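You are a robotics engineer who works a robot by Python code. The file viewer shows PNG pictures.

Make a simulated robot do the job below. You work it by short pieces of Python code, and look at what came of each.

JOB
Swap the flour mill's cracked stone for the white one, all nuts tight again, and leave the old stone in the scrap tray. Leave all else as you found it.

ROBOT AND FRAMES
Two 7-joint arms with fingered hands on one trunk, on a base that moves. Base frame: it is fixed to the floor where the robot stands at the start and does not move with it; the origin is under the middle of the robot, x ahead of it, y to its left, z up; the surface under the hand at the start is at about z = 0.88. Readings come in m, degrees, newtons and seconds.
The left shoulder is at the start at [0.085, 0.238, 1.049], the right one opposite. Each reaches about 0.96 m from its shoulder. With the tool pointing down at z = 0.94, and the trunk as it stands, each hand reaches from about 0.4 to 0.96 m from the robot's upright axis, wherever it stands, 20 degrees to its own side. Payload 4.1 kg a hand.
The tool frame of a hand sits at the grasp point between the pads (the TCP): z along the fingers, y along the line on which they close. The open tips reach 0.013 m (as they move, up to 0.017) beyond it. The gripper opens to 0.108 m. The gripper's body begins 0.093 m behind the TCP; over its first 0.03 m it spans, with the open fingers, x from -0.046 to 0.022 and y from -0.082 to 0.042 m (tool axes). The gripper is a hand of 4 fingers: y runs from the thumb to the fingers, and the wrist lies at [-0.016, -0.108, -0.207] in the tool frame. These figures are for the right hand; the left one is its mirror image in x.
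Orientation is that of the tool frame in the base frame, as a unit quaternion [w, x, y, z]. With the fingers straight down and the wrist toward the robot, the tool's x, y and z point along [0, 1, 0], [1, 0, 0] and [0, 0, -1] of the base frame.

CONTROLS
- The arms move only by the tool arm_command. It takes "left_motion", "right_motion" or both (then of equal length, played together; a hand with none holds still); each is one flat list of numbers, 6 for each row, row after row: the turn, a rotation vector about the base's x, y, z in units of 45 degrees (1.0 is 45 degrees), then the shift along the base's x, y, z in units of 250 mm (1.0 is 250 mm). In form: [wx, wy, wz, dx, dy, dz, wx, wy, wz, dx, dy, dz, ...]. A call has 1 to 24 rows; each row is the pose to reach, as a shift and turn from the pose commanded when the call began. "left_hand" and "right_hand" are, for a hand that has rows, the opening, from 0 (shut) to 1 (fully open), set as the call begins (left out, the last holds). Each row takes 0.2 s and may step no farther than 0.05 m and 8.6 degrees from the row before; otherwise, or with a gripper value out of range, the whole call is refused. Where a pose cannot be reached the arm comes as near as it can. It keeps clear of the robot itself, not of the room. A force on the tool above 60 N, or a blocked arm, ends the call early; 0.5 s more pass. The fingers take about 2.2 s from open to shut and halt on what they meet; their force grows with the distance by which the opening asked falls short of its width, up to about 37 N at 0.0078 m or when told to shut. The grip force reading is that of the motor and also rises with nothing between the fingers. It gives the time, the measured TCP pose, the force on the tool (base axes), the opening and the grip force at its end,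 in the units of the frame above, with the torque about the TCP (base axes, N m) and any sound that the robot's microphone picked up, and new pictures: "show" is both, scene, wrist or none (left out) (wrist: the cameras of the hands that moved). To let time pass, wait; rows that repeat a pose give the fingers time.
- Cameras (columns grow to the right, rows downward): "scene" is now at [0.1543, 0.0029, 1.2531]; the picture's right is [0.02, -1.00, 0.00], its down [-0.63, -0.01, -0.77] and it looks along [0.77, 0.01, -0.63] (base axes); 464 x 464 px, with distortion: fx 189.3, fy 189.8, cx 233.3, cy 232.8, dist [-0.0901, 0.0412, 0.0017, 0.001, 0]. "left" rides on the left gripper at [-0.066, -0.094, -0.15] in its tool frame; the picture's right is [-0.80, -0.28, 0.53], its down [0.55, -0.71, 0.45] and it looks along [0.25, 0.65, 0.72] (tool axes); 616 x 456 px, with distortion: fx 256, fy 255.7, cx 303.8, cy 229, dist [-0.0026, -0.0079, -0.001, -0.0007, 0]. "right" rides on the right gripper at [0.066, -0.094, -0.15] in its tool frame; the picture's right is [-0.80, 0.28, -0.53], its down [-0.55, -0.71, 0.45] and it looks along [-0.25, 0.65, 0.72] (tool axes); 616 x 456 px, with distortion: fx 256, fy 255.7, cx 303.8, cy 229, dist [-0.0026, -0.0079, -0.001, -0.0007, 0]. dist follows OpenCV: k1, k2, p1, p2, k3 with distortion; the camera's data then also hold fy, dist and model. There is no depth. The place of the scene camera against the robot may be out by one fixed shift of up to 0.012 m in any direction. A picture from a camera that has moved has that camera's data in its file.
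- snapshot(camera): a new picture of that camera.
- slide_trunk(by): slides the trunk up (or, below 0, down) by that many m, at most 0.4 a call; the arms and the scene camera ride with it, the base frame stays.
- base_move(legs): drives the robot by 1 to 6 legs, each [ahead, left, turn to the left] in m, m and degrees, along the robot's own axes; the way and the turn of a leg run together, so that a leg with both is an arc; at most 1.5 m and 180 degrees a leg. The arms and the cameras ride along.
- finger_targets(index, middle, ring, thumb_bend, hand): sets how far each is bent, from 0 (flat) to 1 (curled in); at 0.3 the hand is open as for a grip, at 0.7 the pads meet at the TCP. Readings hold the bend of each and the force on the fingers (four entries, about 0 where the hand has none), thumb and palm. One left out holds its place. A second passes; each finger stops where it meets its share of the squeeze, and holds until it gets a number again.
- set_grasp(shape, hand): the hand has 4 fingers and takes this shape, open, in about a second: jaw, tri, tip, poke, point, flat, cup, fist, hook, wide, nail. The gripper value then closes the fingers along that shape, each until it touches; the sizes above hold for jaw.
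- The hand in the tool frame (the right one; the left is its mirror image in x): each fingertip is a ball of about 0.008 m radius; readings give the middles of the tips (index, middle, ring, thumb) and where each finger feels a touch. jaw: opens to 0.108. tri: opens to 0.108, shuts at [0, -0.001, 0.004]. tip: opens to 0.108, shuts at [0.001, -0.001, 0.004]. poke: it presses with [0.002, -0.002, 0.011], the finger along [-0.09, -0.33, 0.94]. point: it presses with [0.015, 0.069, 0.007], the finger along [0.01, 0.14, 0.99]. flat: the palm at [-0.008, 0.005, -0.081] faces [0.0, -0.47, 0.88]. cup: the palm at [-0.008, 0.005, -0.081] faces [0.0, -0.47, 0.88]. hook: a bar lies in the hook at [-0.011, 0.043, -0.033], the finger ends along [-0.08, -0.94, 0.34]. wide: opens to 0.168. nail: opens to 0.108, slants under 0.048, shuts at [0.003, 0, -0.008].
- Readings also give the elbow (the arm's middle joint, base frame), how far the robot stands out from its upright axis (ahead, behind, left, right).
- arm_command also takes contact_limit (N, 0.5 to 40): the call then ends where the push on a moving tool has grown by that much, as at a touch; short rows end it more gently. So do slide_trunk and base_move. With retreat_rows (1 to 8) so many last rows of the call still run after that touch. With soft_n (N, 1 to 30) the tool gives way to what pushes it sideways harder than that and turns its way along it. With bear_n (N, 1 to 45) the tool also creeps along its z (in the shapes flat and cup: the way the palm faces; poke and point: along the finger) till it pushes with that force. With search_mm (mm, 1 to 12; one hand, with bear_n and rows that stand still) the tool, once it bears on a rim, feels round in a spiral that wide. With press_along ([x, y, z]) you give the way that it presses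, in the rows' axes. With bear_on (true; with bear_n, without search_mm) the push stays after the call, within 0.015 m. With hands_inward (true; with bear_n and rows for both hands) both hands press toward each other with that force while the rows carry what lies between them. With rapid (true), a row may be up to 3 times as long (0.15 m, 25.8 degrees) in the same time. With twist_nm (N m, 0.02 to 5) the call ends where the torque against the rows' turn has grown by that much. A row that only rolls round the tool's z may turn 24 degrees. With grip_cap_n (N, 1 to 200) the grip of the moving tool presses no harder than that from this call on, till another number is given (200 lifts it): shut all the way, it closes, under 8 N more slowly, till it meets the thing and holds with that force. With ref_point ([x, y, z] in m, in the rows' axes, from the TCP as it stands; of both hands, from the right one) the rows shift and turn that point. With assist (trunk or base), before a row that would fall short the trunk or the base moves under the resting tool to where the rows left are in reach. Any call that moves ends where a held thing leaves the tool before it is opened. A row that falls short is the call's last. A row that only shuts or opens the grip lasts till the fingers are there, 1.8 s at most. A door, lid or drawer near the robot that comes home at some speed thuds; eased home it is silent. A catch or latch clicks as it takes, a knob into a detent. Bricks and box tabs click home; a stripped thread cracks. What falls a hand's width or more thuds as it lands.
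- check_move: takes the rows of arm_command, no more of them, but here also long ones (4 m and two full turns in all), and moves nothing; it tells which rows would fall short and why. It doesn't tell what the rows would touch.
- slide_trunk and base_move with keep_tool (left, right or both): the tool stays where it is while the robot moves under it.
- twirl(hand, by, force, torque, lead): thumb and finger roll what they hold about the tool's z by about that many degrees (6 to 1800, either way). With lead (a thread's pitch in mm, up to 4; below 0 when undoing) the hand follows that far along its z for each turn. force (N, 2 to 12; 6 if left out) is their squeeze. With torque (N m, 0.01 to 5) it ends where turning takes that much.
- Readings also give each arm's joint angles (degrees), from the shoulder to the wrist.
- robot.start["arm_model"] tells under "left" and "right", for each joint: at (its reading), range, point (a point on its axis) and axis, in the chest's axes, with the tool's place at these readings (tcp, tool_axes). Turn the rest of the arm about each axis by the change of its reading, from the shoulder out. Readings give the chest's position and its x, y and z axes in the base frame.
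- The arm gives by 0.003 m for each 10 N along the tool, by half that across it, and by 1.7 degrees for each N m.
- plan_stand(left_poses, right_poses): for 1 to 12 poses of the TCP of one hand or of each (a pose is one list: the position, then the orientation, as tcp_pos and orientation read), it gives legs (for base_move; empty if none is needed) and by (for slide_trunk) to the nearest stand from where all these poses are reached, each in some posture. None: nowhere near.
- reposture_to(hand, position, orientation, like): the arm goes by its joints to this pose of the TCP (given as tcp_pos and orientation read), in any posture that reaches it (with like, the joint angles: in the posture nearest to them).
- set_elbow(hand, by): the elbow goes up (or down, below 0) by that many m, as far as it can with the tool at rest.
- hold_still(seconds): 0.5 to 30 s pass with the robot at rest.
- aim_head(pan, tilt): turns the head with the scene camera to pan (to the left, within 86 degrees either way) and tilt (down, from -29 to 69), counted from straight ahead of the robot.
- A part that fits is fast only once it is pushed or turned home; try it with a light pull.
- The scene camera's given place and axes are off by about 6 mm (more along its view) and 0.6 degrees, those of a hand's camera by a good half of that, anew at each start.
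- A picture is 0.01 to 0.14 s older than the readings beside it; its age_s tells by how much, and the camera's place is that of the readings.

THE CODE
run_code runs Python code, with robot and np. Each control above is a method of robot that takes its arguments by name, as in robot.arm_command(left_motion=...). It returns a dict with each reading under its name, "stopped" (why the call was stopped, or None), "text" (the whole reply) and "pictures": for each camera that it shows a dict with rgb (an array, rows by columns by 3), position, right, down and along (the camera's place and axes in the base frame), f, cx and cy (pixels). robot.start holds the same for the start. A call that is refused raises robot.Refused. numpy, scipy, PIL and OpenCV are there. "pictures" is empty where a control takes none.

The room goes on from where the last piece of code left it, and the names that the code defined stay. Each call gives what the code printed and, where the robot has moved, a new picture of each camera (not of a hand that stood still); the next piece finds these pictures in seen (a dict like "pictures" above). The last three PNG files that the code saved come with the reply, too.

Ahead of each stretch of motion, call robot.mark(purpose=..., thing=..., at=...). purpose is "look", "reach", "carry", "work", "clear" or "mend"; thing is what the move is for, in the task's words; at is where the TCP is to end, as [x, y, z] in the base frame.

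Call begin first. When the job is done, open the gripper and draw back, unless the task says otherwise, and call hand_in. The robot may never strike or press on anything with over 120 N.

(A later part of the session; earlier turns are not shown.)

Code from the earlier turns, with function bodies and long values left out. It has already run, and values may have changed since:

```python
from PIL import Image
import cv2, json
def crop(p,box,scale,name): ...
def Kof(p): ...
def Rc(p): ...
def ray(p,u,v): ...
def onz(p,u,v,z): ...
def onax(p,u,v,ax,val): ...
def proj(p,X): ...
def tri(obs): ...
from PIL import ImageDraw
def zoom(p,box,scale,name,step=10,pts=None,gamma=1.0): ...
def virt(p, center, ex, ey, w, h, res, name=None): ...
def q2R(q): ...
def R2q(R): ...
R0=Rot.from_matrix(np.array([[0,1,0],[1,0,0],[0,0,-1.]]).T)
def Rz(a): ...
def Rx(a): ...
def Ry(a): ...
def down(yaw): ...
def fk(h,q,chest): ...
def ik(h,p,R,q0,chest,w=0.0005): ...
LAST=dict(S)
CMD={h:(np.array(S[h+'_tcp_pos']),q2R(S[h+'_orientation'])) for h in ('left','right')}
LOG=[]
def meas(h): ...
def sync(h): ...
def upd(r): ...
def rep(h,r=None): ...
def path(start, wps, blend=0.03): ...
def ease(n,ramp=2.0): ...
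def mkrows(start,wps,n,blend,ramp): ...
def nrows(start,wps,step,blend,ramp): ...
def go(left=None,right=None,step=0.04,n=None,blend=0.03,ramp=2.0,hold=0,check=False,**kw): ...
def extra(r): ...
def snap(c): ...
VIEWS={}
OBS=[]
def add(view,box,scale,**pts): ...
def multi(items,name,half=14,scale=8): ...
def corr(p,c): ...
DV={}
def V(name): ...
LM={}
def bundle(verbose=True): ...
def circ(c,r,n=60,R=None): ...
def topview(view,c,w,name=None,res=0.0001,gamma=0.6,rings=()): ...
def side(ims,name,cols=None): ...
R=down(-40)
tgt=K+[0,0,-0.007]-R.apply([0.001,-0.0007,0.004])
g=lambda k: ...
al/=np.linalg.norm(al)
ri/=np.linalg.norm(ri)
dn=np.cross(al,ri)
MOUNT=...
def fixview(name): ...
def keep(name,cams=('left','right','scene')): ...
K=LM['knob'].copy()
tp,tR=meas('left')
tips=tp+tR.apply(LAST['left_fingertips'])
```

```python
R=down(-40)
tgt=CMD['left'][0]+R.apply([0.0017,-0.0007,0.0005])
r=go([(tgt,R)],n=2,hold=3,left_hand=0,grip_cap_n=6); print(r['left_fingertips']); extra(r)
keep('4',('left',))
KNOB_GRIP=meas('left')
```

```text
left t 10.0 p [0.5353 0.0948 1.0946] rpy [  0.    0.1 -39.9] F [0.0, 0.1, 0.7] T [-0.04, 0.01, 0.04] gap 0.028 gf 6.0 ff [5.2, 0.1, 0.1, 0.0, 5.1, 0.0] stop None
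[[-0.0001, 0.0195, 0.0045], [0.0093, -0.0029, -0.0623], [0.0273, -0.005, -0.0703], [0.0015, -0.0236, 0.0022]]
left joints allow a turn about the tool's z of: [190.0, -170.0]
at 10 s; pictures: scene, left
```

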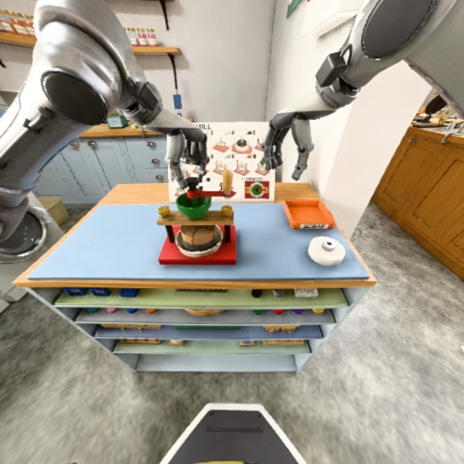

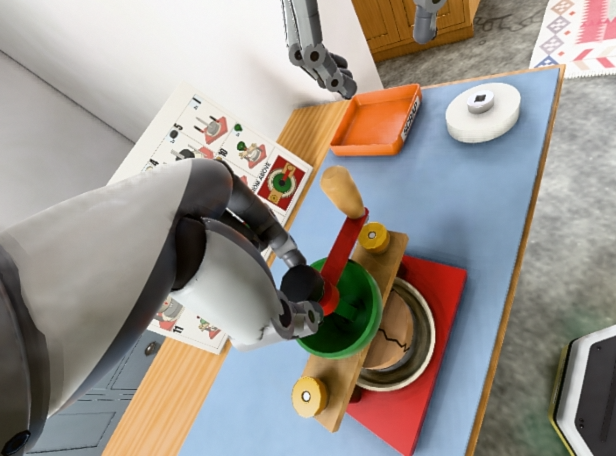

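```python
robot.mark(purpose='work',thing='knob nut: undo it',at=[0.535,0.095,1.096])
r=upd(robot.twirl(hand='left',by=-25,force=8,lead=-1.5)); rep('left'); extra(r); print(r['left_fingertips'])
keep('5',('left','right'))
zoom(V('4l'),(260,150,420,350),4,'t1.png'); zoom(V('5l'),(260,150,420,350),4,'t2.png')
side([Image.open('t1.png'),Image.open('t2.png')],'a.png')
zoom(V('5r'),(100,40,260,240),5,'b.png',gamma=0.6)
```

```text
left t 16.3 p [0.5356 0.0948 1.0949] rpy [ -0.1  -0.1 -15. ] F [-0.1, 0.2, 0.4] T [-0.02, -0.01, -0.01] gap 0.0366 gf 0.0 ff [0.0, 0.1, 0.0, 0.0, 0.0, 0.1] stop None
fingers rolled: -25.0
strokes: 1
[[-0.0002, 0.0263, 0.004], [0.0084, -0.0037, -0.0516], [0.0264, -0.0073, -0.06], [0.0021, -0.0266, 0.0027]]
at 16 s; pictures: scene, left, t2.png, a.png, b.png
```

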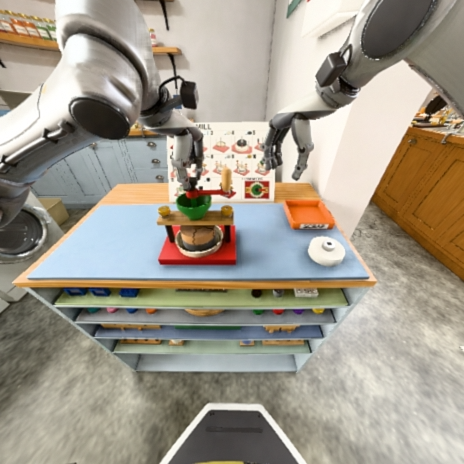

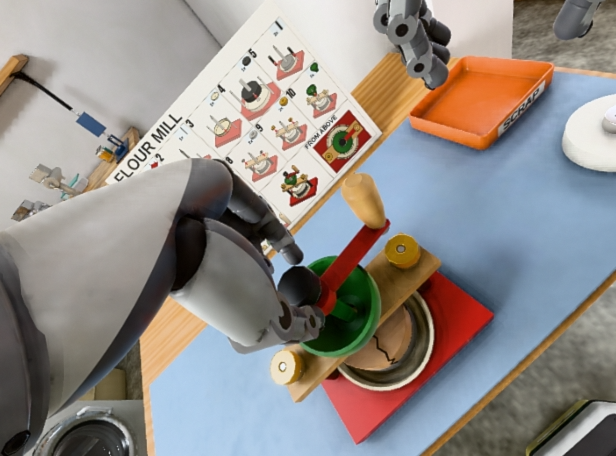

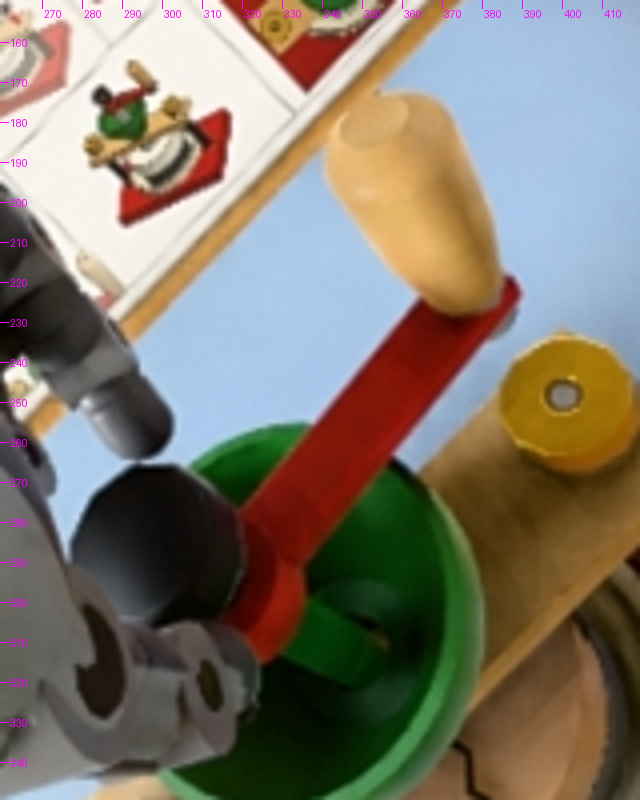

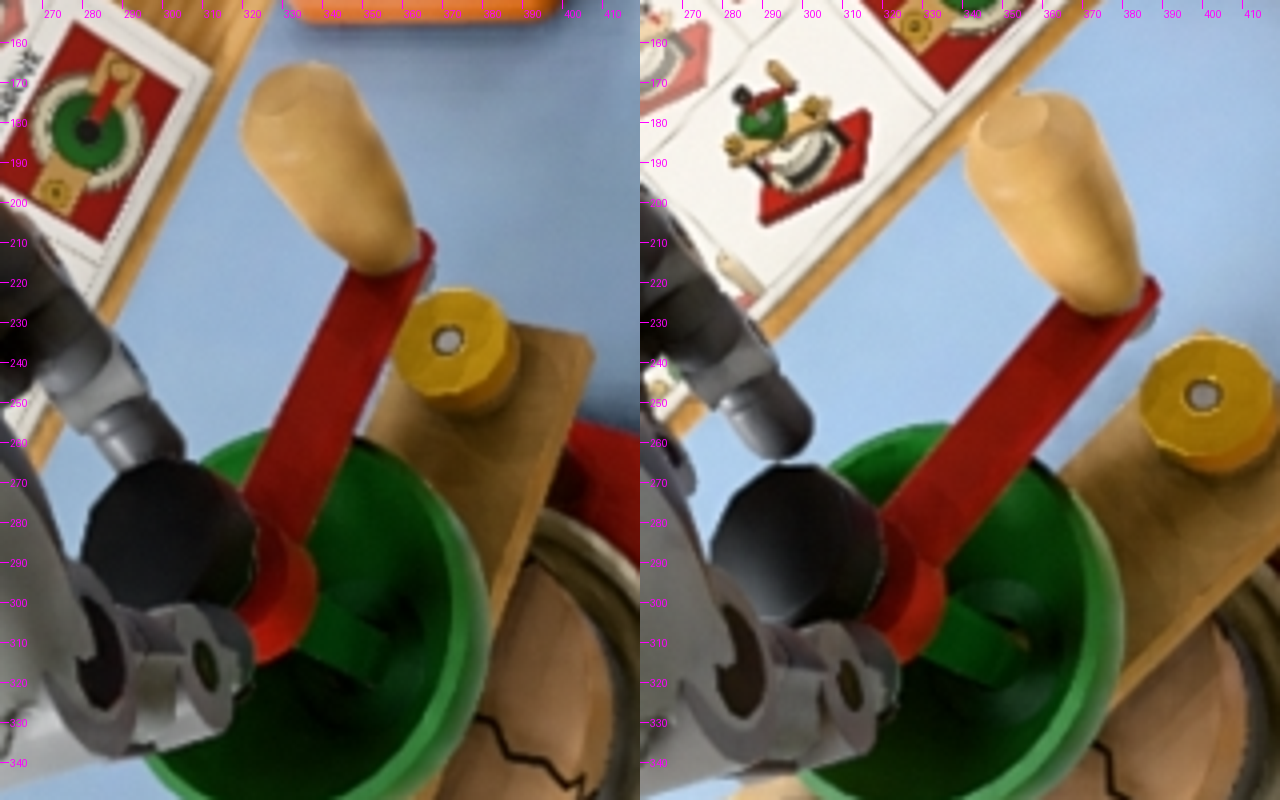

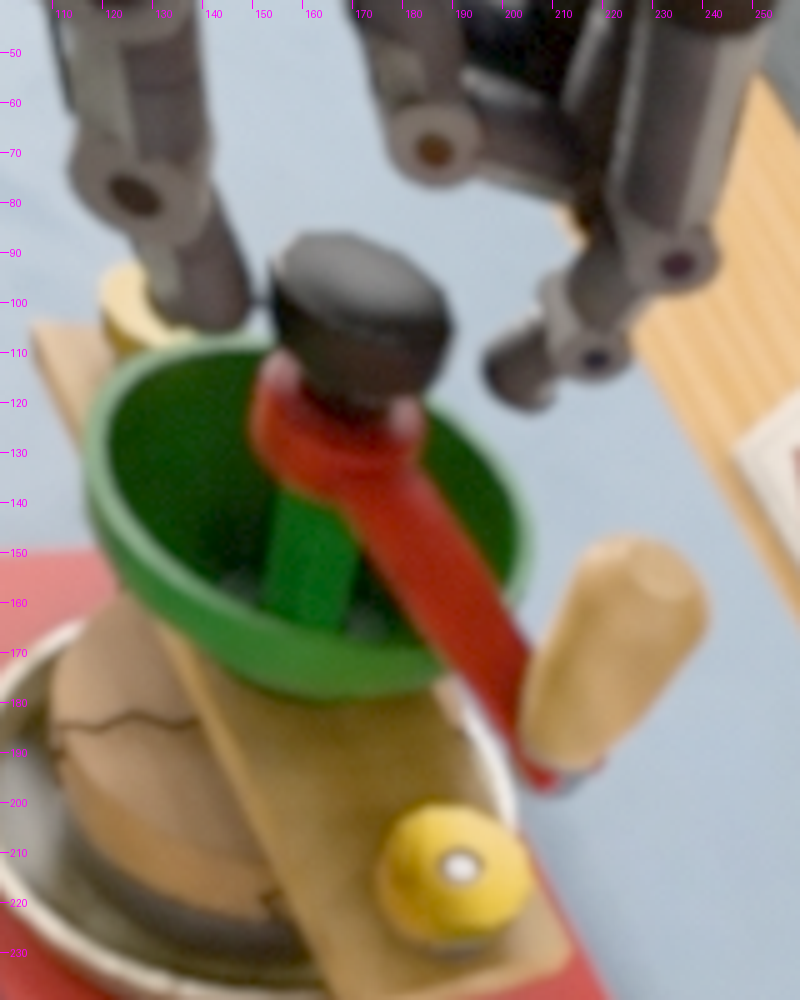

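```python
add('5l',(260,150),4,studR=(563,395))
add('5r',(100,40),5,studR=(460,868))
ht=tri([(V('5l'),260+373/4-.5,150+124/4-.5),(V('5r'),100+659/5-.5,40+570/5-.5)]);print(ht,LM['htop'])
kt=tri([(V('5l'),260+143/4-.5,150+545/4-.5),(V('5r'),100+358/5-.5,40+284/5-.5)]);print(kt,K)
side([topview(v,K,0.045,rings=[0.015]) for v in ('3l','5l','5r')]+[topview(v,[0.535,0.098,0.968],0.135,res=0.0003,rings=[0.045]) for v in ('3l','5l')]+[topview('5l',[0.535,0.06,1.069],0.135,res=0.0003)],'b.png',3)
```

```text
(array([0.5476, 0.0207, 1.1182]), [array([-0.4, -0.3]), array([-0.4,  0.3])]) [0.5359 0.0146 1.1186]
(array([0.5318, 0.0981, 1.1026]), [array([-0.7, -0.5]), array([-0.6,  0.3])]) [0.5341 0.0952 1.0999]
at 16 s; pictures: b.png
```

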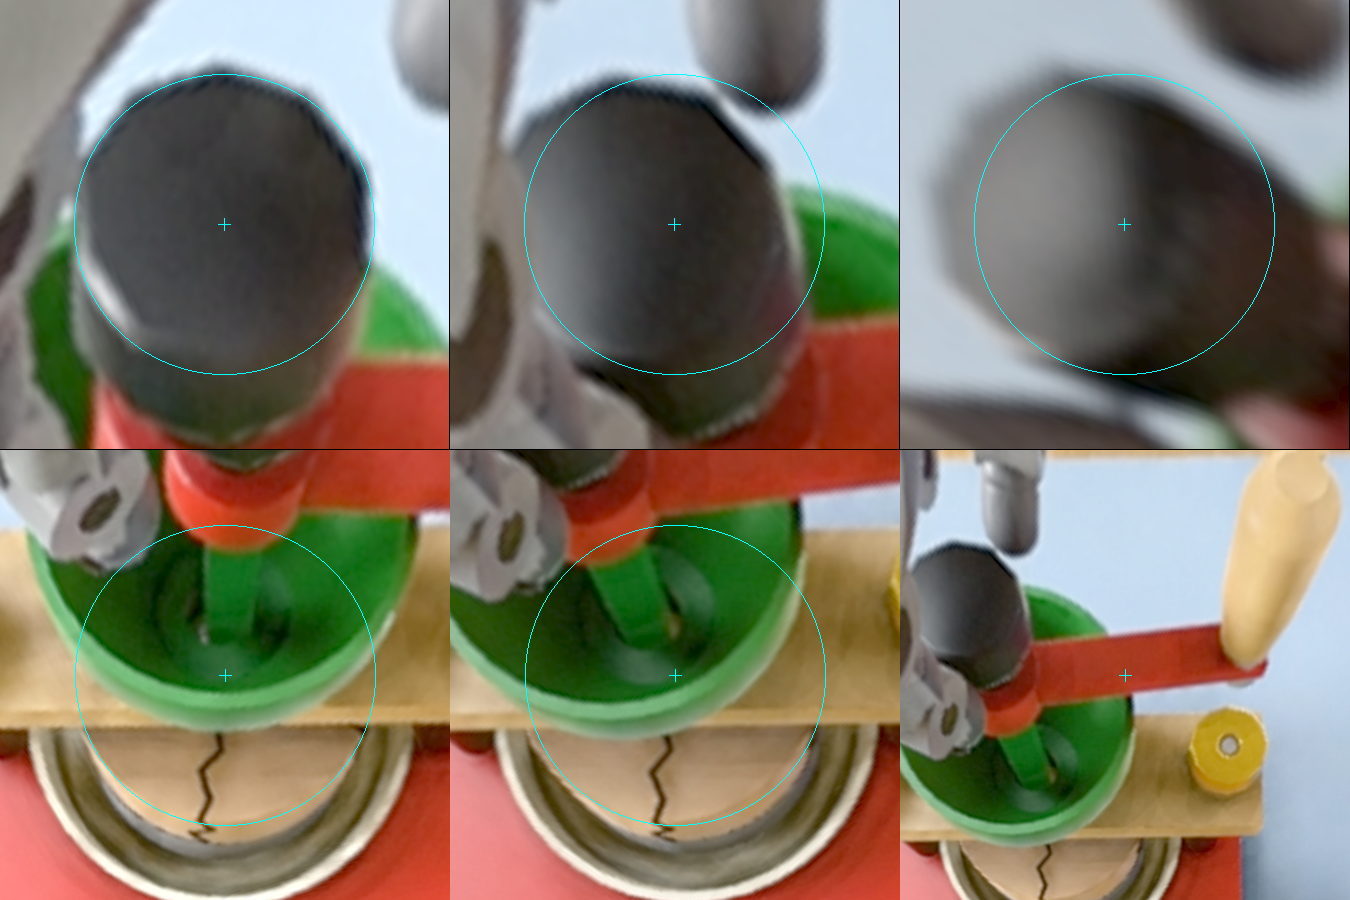

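```python
def sideview(view,c,w,h,res=0.0001,gamma=0.5):
    p=V(view) if isinstance(view,str) else view
    d=np.array(c)-p['position'];az=np.degrees(np.arctan2(d[1],d[0]));d[2]=0;d/=np.linalg.norm(d)
    ex=np.cross(d,[0,0,1.])
    im=virt(p,c,ex,[0,0,-1],w,h,res); im=Image.fromarray((255*(im/255.)**gamma).astype(np.uint8))
    dr=ImageDraw.Draw(im)
    for z in np.arange(np.ceil((c[2]-h/2)*100),np.floor((c[2]+h/2)*100)+1)/100:
        y=im.height/2-(z-c[2])/res; dr.line([0,y,10,y],fill=(255,0,255)); dr.text((12,y-5),'%.2f'%z,fill=(255,0,255))
    for s in np.arange(-np.floor(w/2*100),np.floor(w/2*100)+1)/100:
        x=im.width/2+s/res; dr.line([x,0,x,14 if s==0 else 6],fill=(255,0,255))
    dr.line([im.width/2,im.height-14,im.width/2,im.height],fill=(255,0,255))
    dr.text((30,16),(view if isinstance(view,str) else '')+' az %.0f'%az,fill=(255,255,0))
    return im
side([sideview(v,[0.535,0.098,1.05],0.04,0.12,res=0.00015) for v in ('1l','3l','5l','3r','5r')],'a.png')
```

```text
at 16 s; pictures: a.png
```

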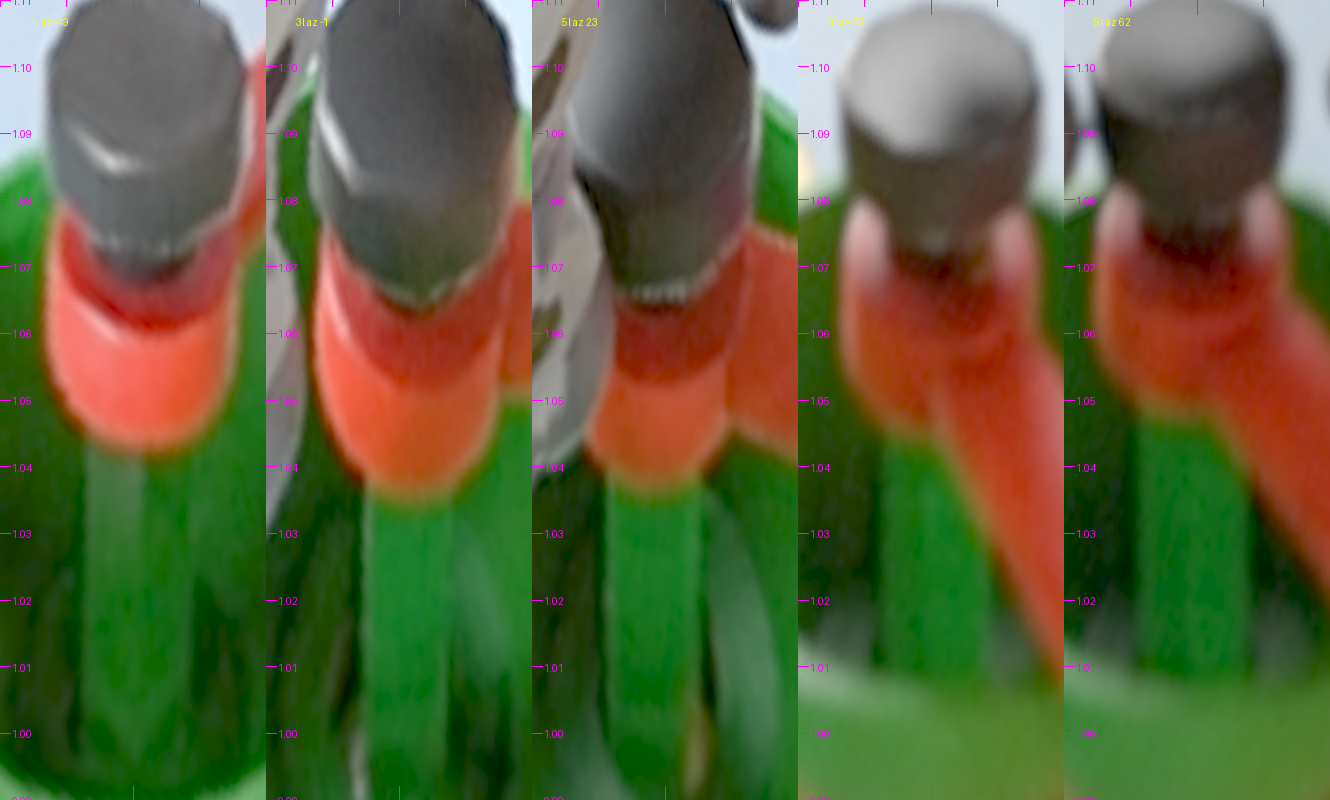

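```python
sync('left'); CMD['left']=(CMD['left'][0],down(-15))
H=np.array([0.5475,0.0212,1.098])
RH=Rz(9)*Rx(70)*R0
print(ik('right',H,RH,np.array(LAST['right_joint angles']),np.array(LAST['chest position'])))
pre=H-RH.apply([0,0,0.045])
Rw=[(pre,RH)]; Lw=[([0.5338,0.0975,1.097],down(-80))]
go(Lw,Rw,check=True)
```

```text
(array([  56.7624,   43.5287,  -20.4617,  112.2165, -103.1744,   57.5126,  -97.6158]), np.float64(9.596884435578708e-05))
13 rows: every row is in reach
left fingertips at the last pose, as now bent (base frame): [[0.537, 0.072, 1.095], [0.54, 0.103, 1.15], [0.558, 0.109, 1.159], [0.53, 0.125, 1.095]]
right fingertips at the last pose, as now bent (base frame): [[0.585, -0.01, 1.121], [0.587, -0.016, 1.103], [0.589, -0.025, 1.088], [0.518, -0.025, 1.11]]
at 16 s; pictures: scene
```

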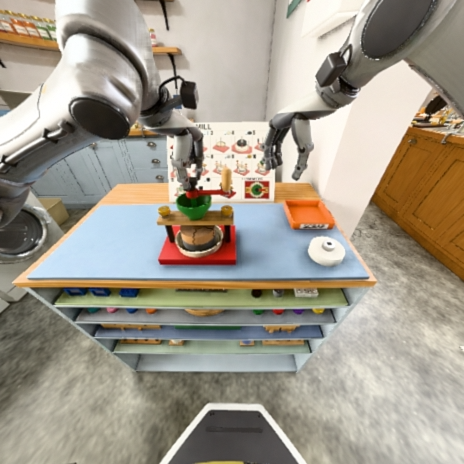

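```python
robot.mark(purpose='reach',thing='crank handle, to hold the spindle still',at=[float(x) for x in H])
upd(robot.set_grasp(shape='tri',hand='right'))
r=go(Lw,Rw,left_hand=0.40,right_hand=0.45); extra(r); print(r['right_fingertips'])
keep('6')
tp,tR=meas('right'); tips=tp+tR.apply(LAST['right_fingertips'])
zoom(V('6r'),(180,150,400,370),5,'a.png',pts=np.vstack([tips,[H,ht[0]]]),gamma=0.7)
```

```text
left t 20.3 p [0.5322 0.0965 1.0978] rpy [  0.2  -0.2 -80.1] F [0.8, 0.4, 0.3] T [0.02, 0.04, 0.0] gap 0.0419 gf 0.1 ff [0.1, 0.0, 0.1, 0.1, 0.0, 0.1] stop None
right t 20.3 p [ 0.5536 -0.0224  1.1125] rpy [70.1 -0.2  8.8] F [0.2, 0.8, -0.6] T [0.0, -0.04, -0.01] gap 0.0481 gf 0.1 ff [0.0, 0.1, 0.1, 0.1, 0.0, 0.0] stop None
left joints allow a turn about the tool's z of: [150.0, -210.0]
right joints allow a turn about the tool's z of: [360.0, -40.0]
[[0.0106, 0.0322, 0.0037], [-0.01, 0.0312, 0.0041], [-0.0269, -0.008, -0.0596], [-0.0029, -0.0333, 0.003]]
at 20 s; pictures: scene, right, left, a.png
```

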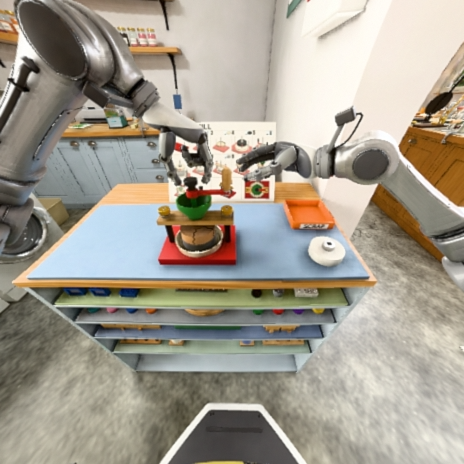

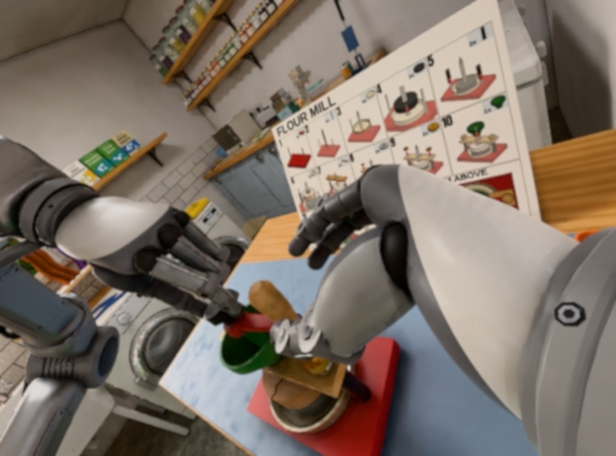

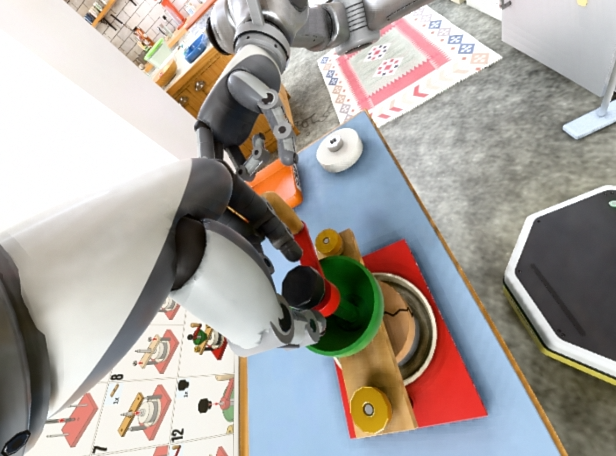

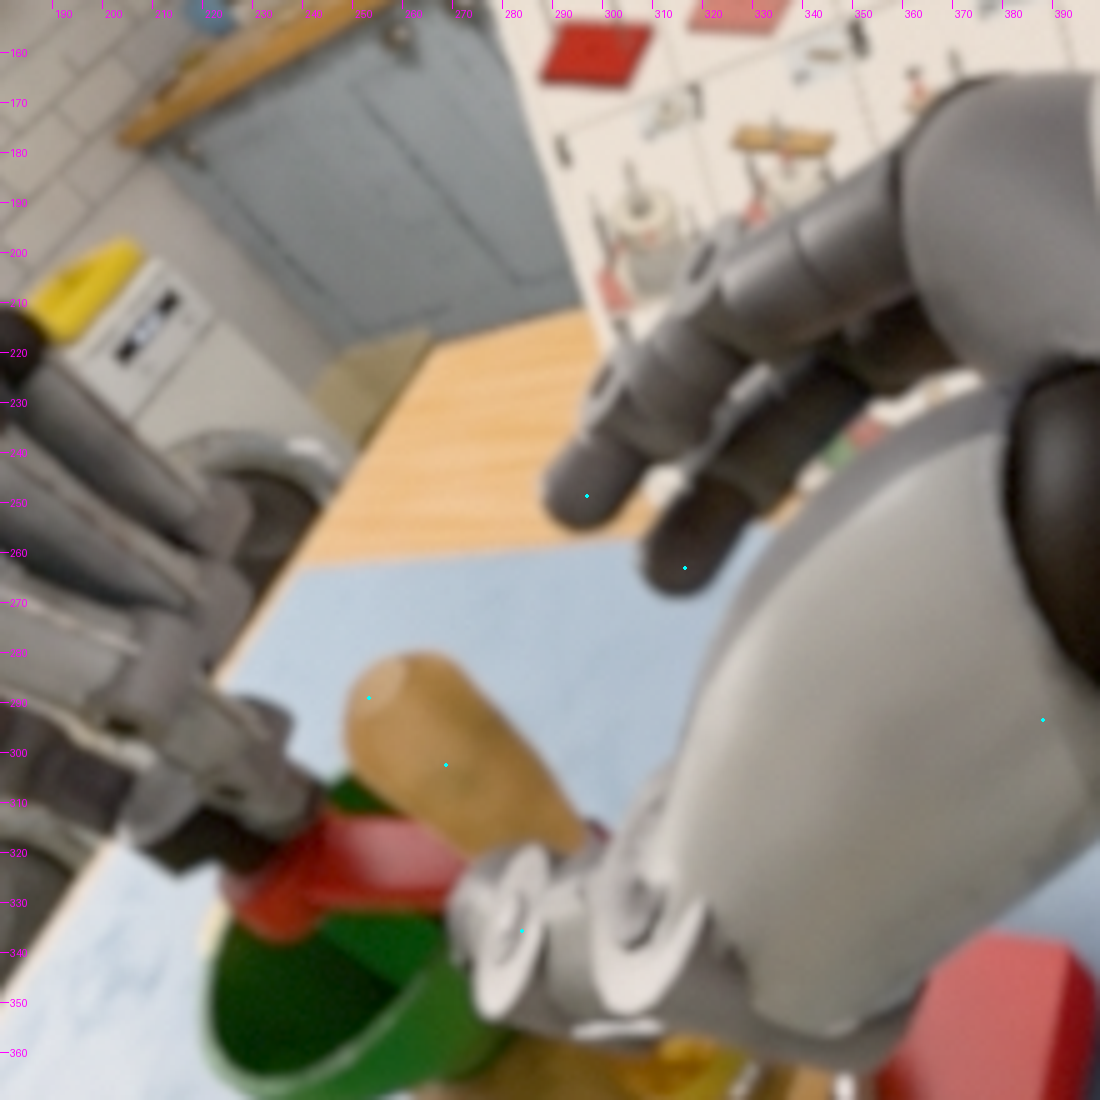

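```python
def show(view,names,name='a.png',half=12,scale=10):
    global TILES
    TILES={}; ims=[]
    p=V(view)
    for k in names:
        u,w=proj(p,LM[k])[0]; u0=int(round(u))-half;w0=int(round(w))-half
        im=Image.fromarray((255*(p['rgb']/255.)**0.8).astype(np.uint8)).crop((u0,w0,u0+2*half,w0+2*half)).resize((2*half*scale,)*2,Image.BICUBIC)
        d=ImageDraw.Draw(im);x=(u-u0+.5)*scale;y=(w-w0+.5)*scale;d.ellipse([x-2,y-2,x+2,y+2],fill=(0,255,255));d.text((3,3),view+' '+k,fill=(255,0,255))
        TILES[k]=(view,u0,w0,len(ims),half,scale); ims.append(im)
    side(ims,name,min(5,len(ims))); return TILES
def pick(T,**pts):
    for k,(x,y) in pts.items():
        view,u0,w0,i,half,scale=T[k];W=2*half*scale
        add(view,(u0,w0),scale,**{k:(x-i%5*W,y-i//5*W)})
T1=show('6r',['bBR','bFL','gFR','gFL','shTL','shTR','matBL'],'a.png')
T2=show('6l',['studL','studR','bFR','bFL','bBL','gFR','gFL','gBL','whole','matFR'],'b.png')
T3=show('5l',['studL','bFR','bFL','gFR','gFL','shBR','shTR','shTL'],'c.png')
```

```text
at 20 s; pictures: a.png, b.png, c.png
```

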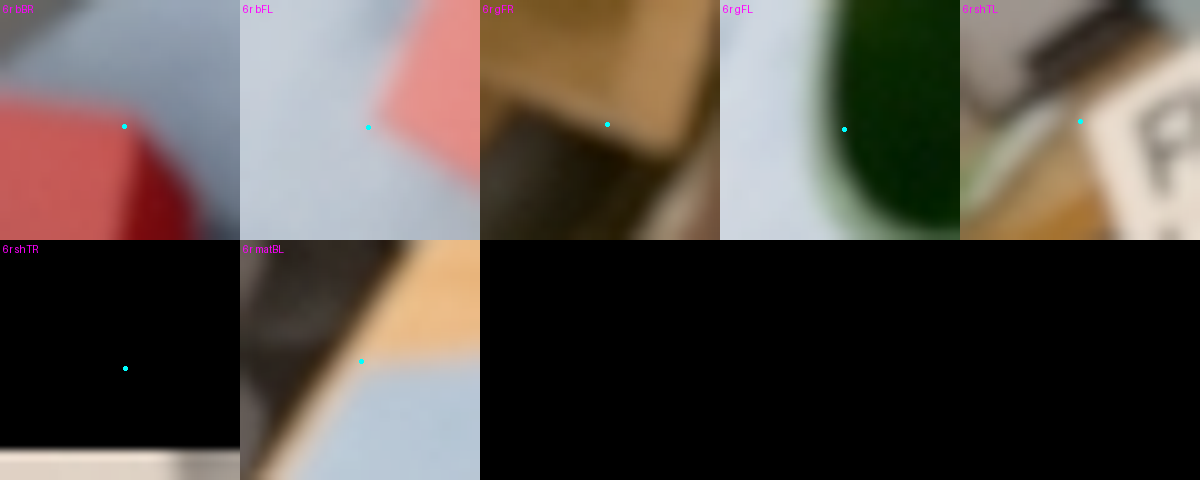

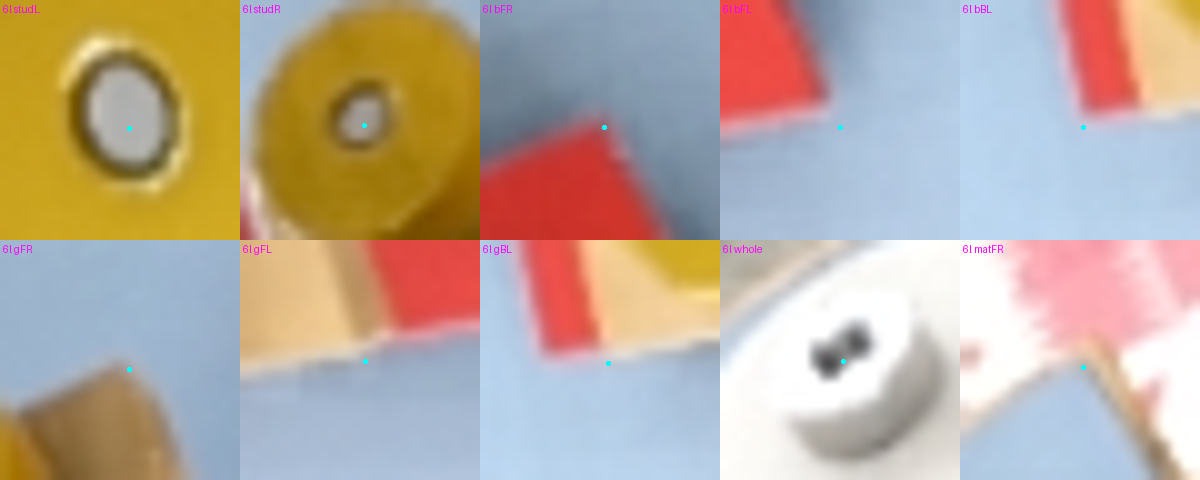

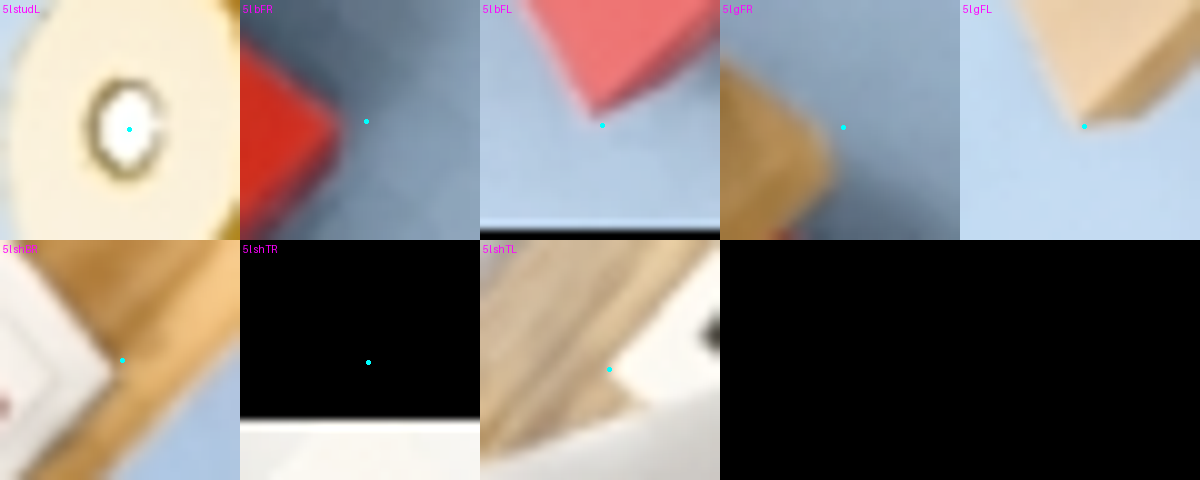

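```python
pick(T1,bBR=(141,113),bFL=(368,120),shTL=(1080,112),matBL=(360,370))
pick(T2,studL=(125,117),studR=(362,119),bFR=(604,113),bFL=(831,103),bBL=(1083,118),gFR=(123,360),gFL=(356,342),gBL=(604,350),whole=(841,351),matFR=(1085,358))
pick(T3,studL=(127,129),bFR=(346,121),bFL=(595,120),gFR=(826,135),gFL=(1078,127),shBR=(116,372),shTL=(608,371))
bundle()
for v in DV: print(v,np.round(DV[v][:3]*1000,1),np.round(np.degrees(DV[v][3:]),2))
ht=tri([(V('5l'),260+373/4-.5,150+124/4-.5),(V('5r'),100+659/5-.5,40+570/5-.5),(V('6r'),180+381/5-.5,150+682/5-.5)]);print(ht)
```

```text
l [ 3.2 -0.5  2.6] [-0.06 -0.02  0.05]
r [ 2.9 -2.5  2.3] [0.39 0.05 0.08]
s [  1.4 -10.  -18.2] [-0.86  0.21  0.19]
studR [0.5359 0.0209 1.0233] [0.6 0.6 1. ]
studL [0.5336 0.1761 1.0233] [0.6 0.6 1. ]
knob [0.5339 0.0946 1.0996] [0.7 0.6 0.9]
bFR [ 0.4668 -0.0028  0.916 ] [0.6 0.6 1.1]
bFL [0.4638 0.1967 0.916 ] [0.6 0.6 1.1]
bBL [0.6035 0.1985 0.9159] [0.8 0.6 1.1]
gFR [0.5122 0.0033 1.0015] [0.6 0.6 1. ]
gBL [0.5574 0.1929 1.002 ] [0.7 0.6 1. ]
bBR [0.6065 0.0008 0.916 ] [0.8 0.7 1.1]
gFL [0.51   0.1922 1.0016] [0.6 0.5 1. ]
shBL [0.7998 0.266  0.8845] [1.6 1.  1.7]
whole [ 0.5096 -0.2502  0.9336] [1.  1.9 1.8]
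matFR [ 0.4323 -0.3392  0.8932] [1.  2.2 1.9]
shBR [ 0.8    -0.1518  0.8896] [2.  1.2 2.3]
shTR [ 0.9445 -0.1503  1.1472] [22.3  4.6  5.5]
shTL [0.9469 0.2672 1.1463] [3.5 2.2 1.1]
matBL [0.7693 0.5403 0.8932] [2.1 2.4 1.9]
htop [0.5357 0.0138 1.1182] [0.7 0.7 0.9]
[('1l', 'bFL', array([-1.1, -1.5])), ('1l', 'gBL', array([-0.1, -0.8])), ('1r', 'gFR', array([ 0.2, -0.9]))]
0l [-0.1  0.3  0.2] [-0.01 -0.02  0.02]
0r [ 0.  -0.   0.1] [ 0.01  0.01 -0.  ]
0s [ 0. -0. -0.] [-0.01  0.    0.  ]
1l [-0.4 -0.6  0.6] [ 0.09 -0.03 -0.01]
1r [ 0.  -0.3 -0.1] [ 0.04 -0.02 -0.  ]
2l [ 0.2  0.1 -0.2] [-0.03  0.02 -0.02]
3l [ 0.   0.1 -0. ] [-0.01  0.    0.  ]
3r [0.  0.1 0.1] [-0.01  0.01 -0.  ]
5l [ 0.3 -0.3 -0.9] [0.03 0.05 0.  ]
5r [ 0.1 -0.1  0. ] [0.01 0.01 0.  ]
6l [0.  0.3 0.2] [-0.07 -0.02  0.01]
6r [-0.1  0.4  0. ] [-0.04  0.    0.01]
(array([0.5486, 0.0199, 1.1172]), [array([-1. , -0.4]), array([0.7, 0.2]), array([-0.2,  1.3])])
at 20 s; pictures: none, as the robot has not moved
```

```python
H=np.array([0.5485,0.0202,1.099])
tg=H-RH.apply([0,0,0.003])
r=go(right=[(tg,RH)],step=0.02)
r=go(right=[(tg,RH)],n=1,right_hand=0,grip_cap_n=8); print(r['right_fingertips']); extra(r); rep('left')
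keep('7')
side([sideview(v,[0.535,0.098,1.07],0.09,0.12,res=0.0002) for v in ('7l','7r')]+[topview('7l',[0.535,0.098,1.1],0.05,rings=[0.015])],'a.png')
```

```text
right t 21.4 p [0.5479 0.0166 1.1003] rpy [70.1 -0.2  8.8] F [0.8, 0.6, -0.6] T [0.06, 0.03, 0.0] gap 0.0481 gf 0.0 ff [0.0, 0.1, 0.1, 0.0, 0.0, 0.0] stop None
right t 23.9 p [0.5472 0.0167 1.1003] rpy [70.1 -0.1  8.8] F [0.5, 0.2, 0.2] T [-0.03, 0.0, -0.02] gap 0.0177 gf 7.6 ff [3.5, 4.4, 0.1, 0.1, 7.8, 0.1] stop None
[[0.0095, 0.0144, 0.0039], [-0.0081, 0.0137, 0.0041], [-0.0273, -0.0068, -0.0697], [0.0, -0.0207, 0.0032]]
right joints allow a turn about the tool's z of: [360.0, -40.0]
left t 23.9 p [0.5322 0.0964 1.0978] rpy [  0.2  -0.2 -80. ] F [-0.1, -0.1, -0.6] T [0.02, 0.01, 0.03] gap 0.0419 gf 0.1 ff [0.0, 0.0, 0.0, 0.1, 0.0, 0.1] stop None
at 24 s; pictures: scene, right, a.png
```

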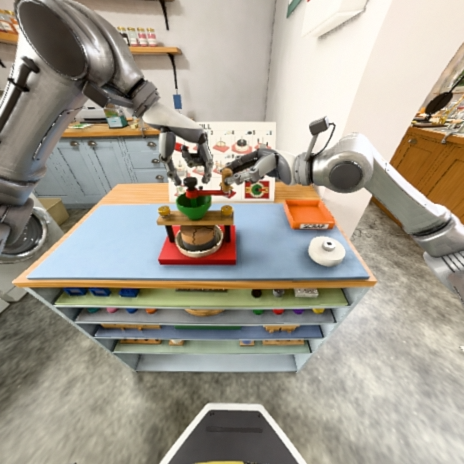

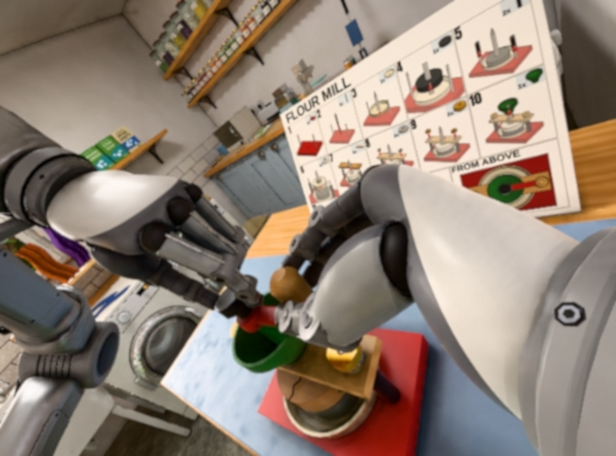

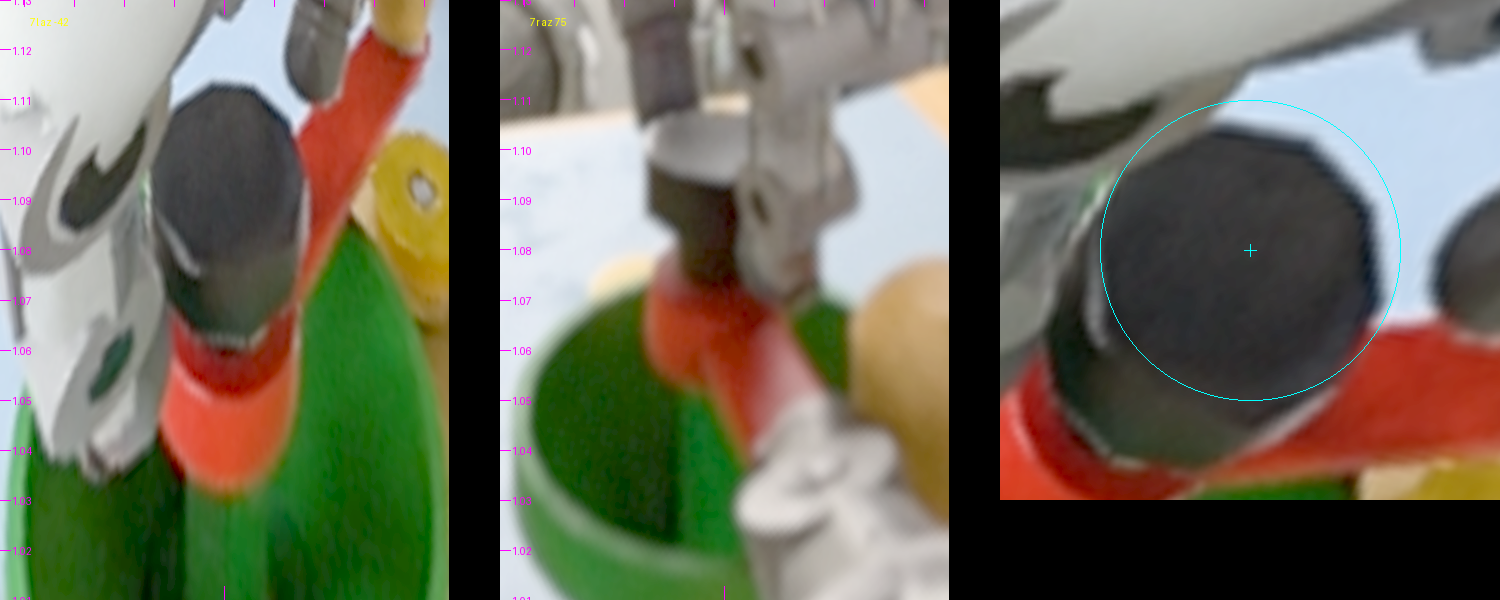

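```python
robot.mark(purpose='work',thing='knob nut: undo it while the crank is held',at=[0.533,0.097,1.098])
r=upd(robot.twirl(hand='left',by=-100,force=8,lead=-1.5)); rep('left'); rep('right'); extra(r); print(r['left_fingertips'],r['right_fingertips'])
keep('8')
side([sideview(v,[0.535,0.098,1.07],0.09,0.12,res=0.0002) for v in ('8l','8r')]+[topview('8l',[0.535,0.098,1.1],0.05,rings=[0.015])],'a.png')
```

```text
left t 42.9 p [0.5442 0.0894 1.101 ] rpy [-0.9 -0.2 57. ] F [-0.3, 0.0, 0.5] T [0.01, 0.01, -0.02] gap 0.0348 gf 0.2 ff [0.0, 0.1, 0.0, 0.0, 0.0, 0.0] stop None
right t 42.9 p [0.5476 0.0164 1.1005] rpy [70.1 -0.2  8.8] F [-0.1, -0.5, 0.3] T [-0.04, 0.01, 0.02] gap 0.0175 gf 7.9 ff [2.6, 4.7, 0.1, 0.1, 7.0, 0.0] stop None
fingers rolled: -100.0
strokes: 3
[[0.0008, 0.0261, 0.0038], [0.0084, -0.0037, -0.0516], [0.0264, -0.0087, -0.0599], [0.0017, -0.0262, 0.003]] [[0.0106, 0.0141, 0.0043], [-0.0089, 0.0125, 0.0036], [-0.0284, -0.0035, -0.0713], [-0.0001, -0.0197, 0.0034]]
at 43 s; pictures: scene, left, a.png
```

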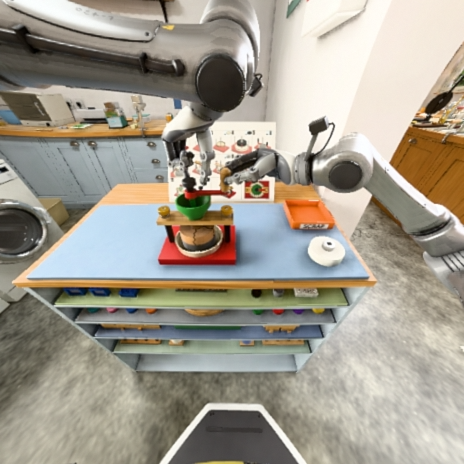

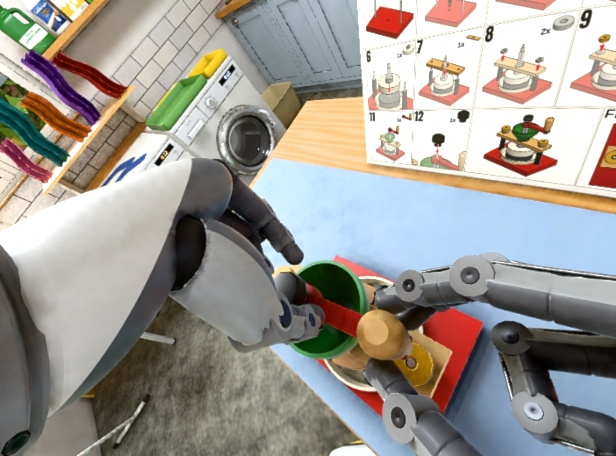

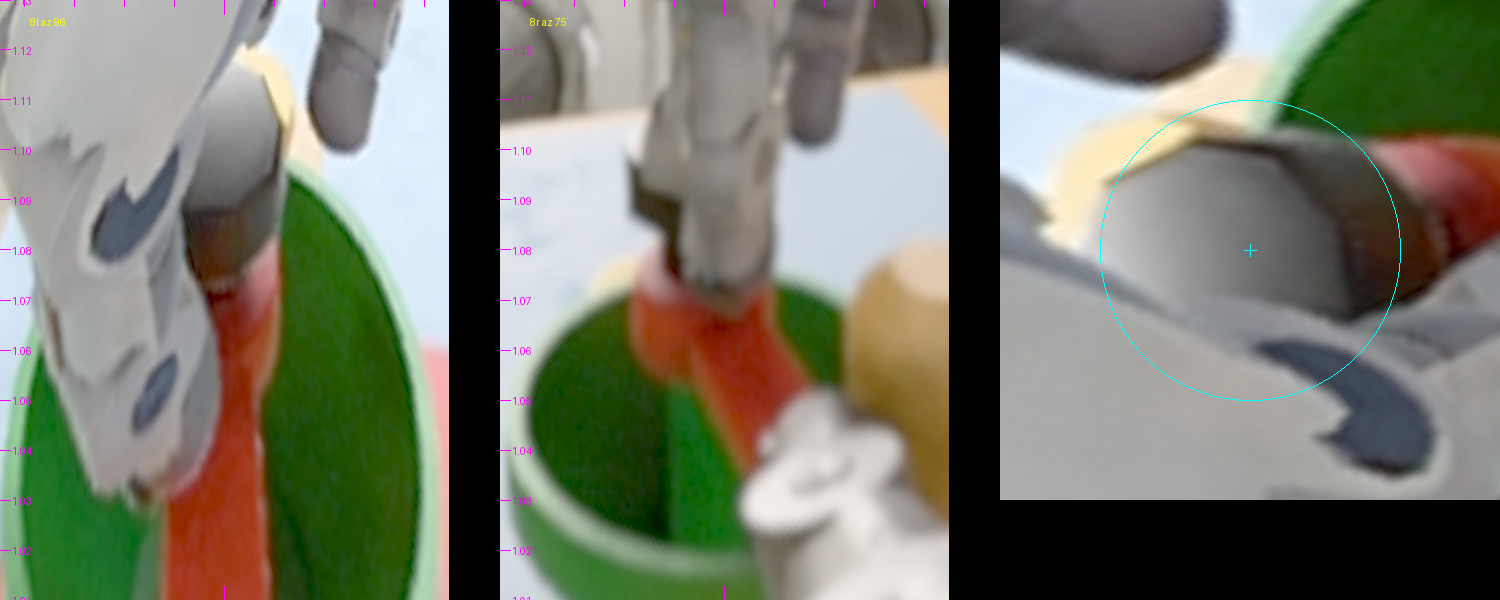

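```python
print(r['text'])
T1=show('8r',['bBR','bFL','gFR','studR','shTL','matBL'],'a.png')
T2=show('8l',['bBR','bBL','bFR','studR','gFR','shBL','matBL'],'b.png')
side([Image.fromarray(VIEWS[k]['rgb']).crop((145,150,255,275)).resize((660,750),Image.BICUBIC) for k in ('0s','8s')],'c.png')
```

```text
clock: 42.9
left_tcp_pos: [0.5442, 0.0894, 1.101]
left_orientation: [0.008, 0.284, 0.959, -0.001]
left_contact_force: [-0.3, 0.0, 0.5]
left_mean force: [1.41, -0.47, 0.11]
left_torque: [0.01, 0.01, -0.02]
left_finger_gap: 0.0348
left_gripper_force: 0.2
left_shape: tip
left_bend: [0.56, 0.93, 0.95, 0.57]
left_finger forces: [0.0, 0.1, 0.0, 0.0, 0.0, 0.0]
left_fingertips: [[0.0008, 0.0261, 0.0038], [0.0084, -0.0037, -0.0516], [0.0264, -0.0087, -0.0599], [0.0017, -0.0262, 0.003]]
left_joint angles: [120.4, 48.9, -78.2, 115.8, 104.0, -115.3, 144.2]
left_elbow: [0.3807, 0.3422, 1.2964]
right_tcp_pos: [0.5476, 0.0164, 1.1005]
right_orientation: [-0.435, 0.532, 0.622, 0.375]
right_contact_force: [-0.1, -0.5, 0.3]
right_mean force: [-0.24, 0.02, -0.01]
right_torque: [-0.04, 0.01, 0.02]
right_finger_gap: 0.0175
right_gripper_force: 7.9
right_shape: tri
right_bend: [0.65, 0.67, 1.0, 0.6]
right_finger forces: [2.6, 4.7, 0.1, 0.1, 7.0, 0.0]
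right_fingertips: [[0.0106, 0.0141, 0.0043], [-0.0089, 0.0125, 0.0036], [-0.0284, -0.0035, -0.0713], [-0.0001, -0.0197, 0.0034]]
right_touch: [[0.0101, 0.009, 0.0031], [-0.0074, 0.0072, 0.0064], -, [0.0006, -0.0144, 0.0042]]
right_joint angles: [61.2, 52.2, -28.8, 113.0, -99.1, 48.1, -94.7]
right_elbow: [0.3821, -0.4713, 0.9902]
trunk travel left (down, up): [-0.551, 0.389]
robot x, y, heading: [0.0014, -0.0019, -0.0]
stands out: [0.609, 0.289, 0.404, 0.555]
chest position: [0.0042, -0.0, 1.0441]
chest axes: [[1.0, 0.0, -0.0042], [0.0, 1.0, 0.0007], [0.0042, -0.0007, 1.0]]
head pan, tilt: [0.9, 39.1]
fingers rolled: -100.0
strokes: 3
at 43 s; pictures: a.png, b.png, c.png
```

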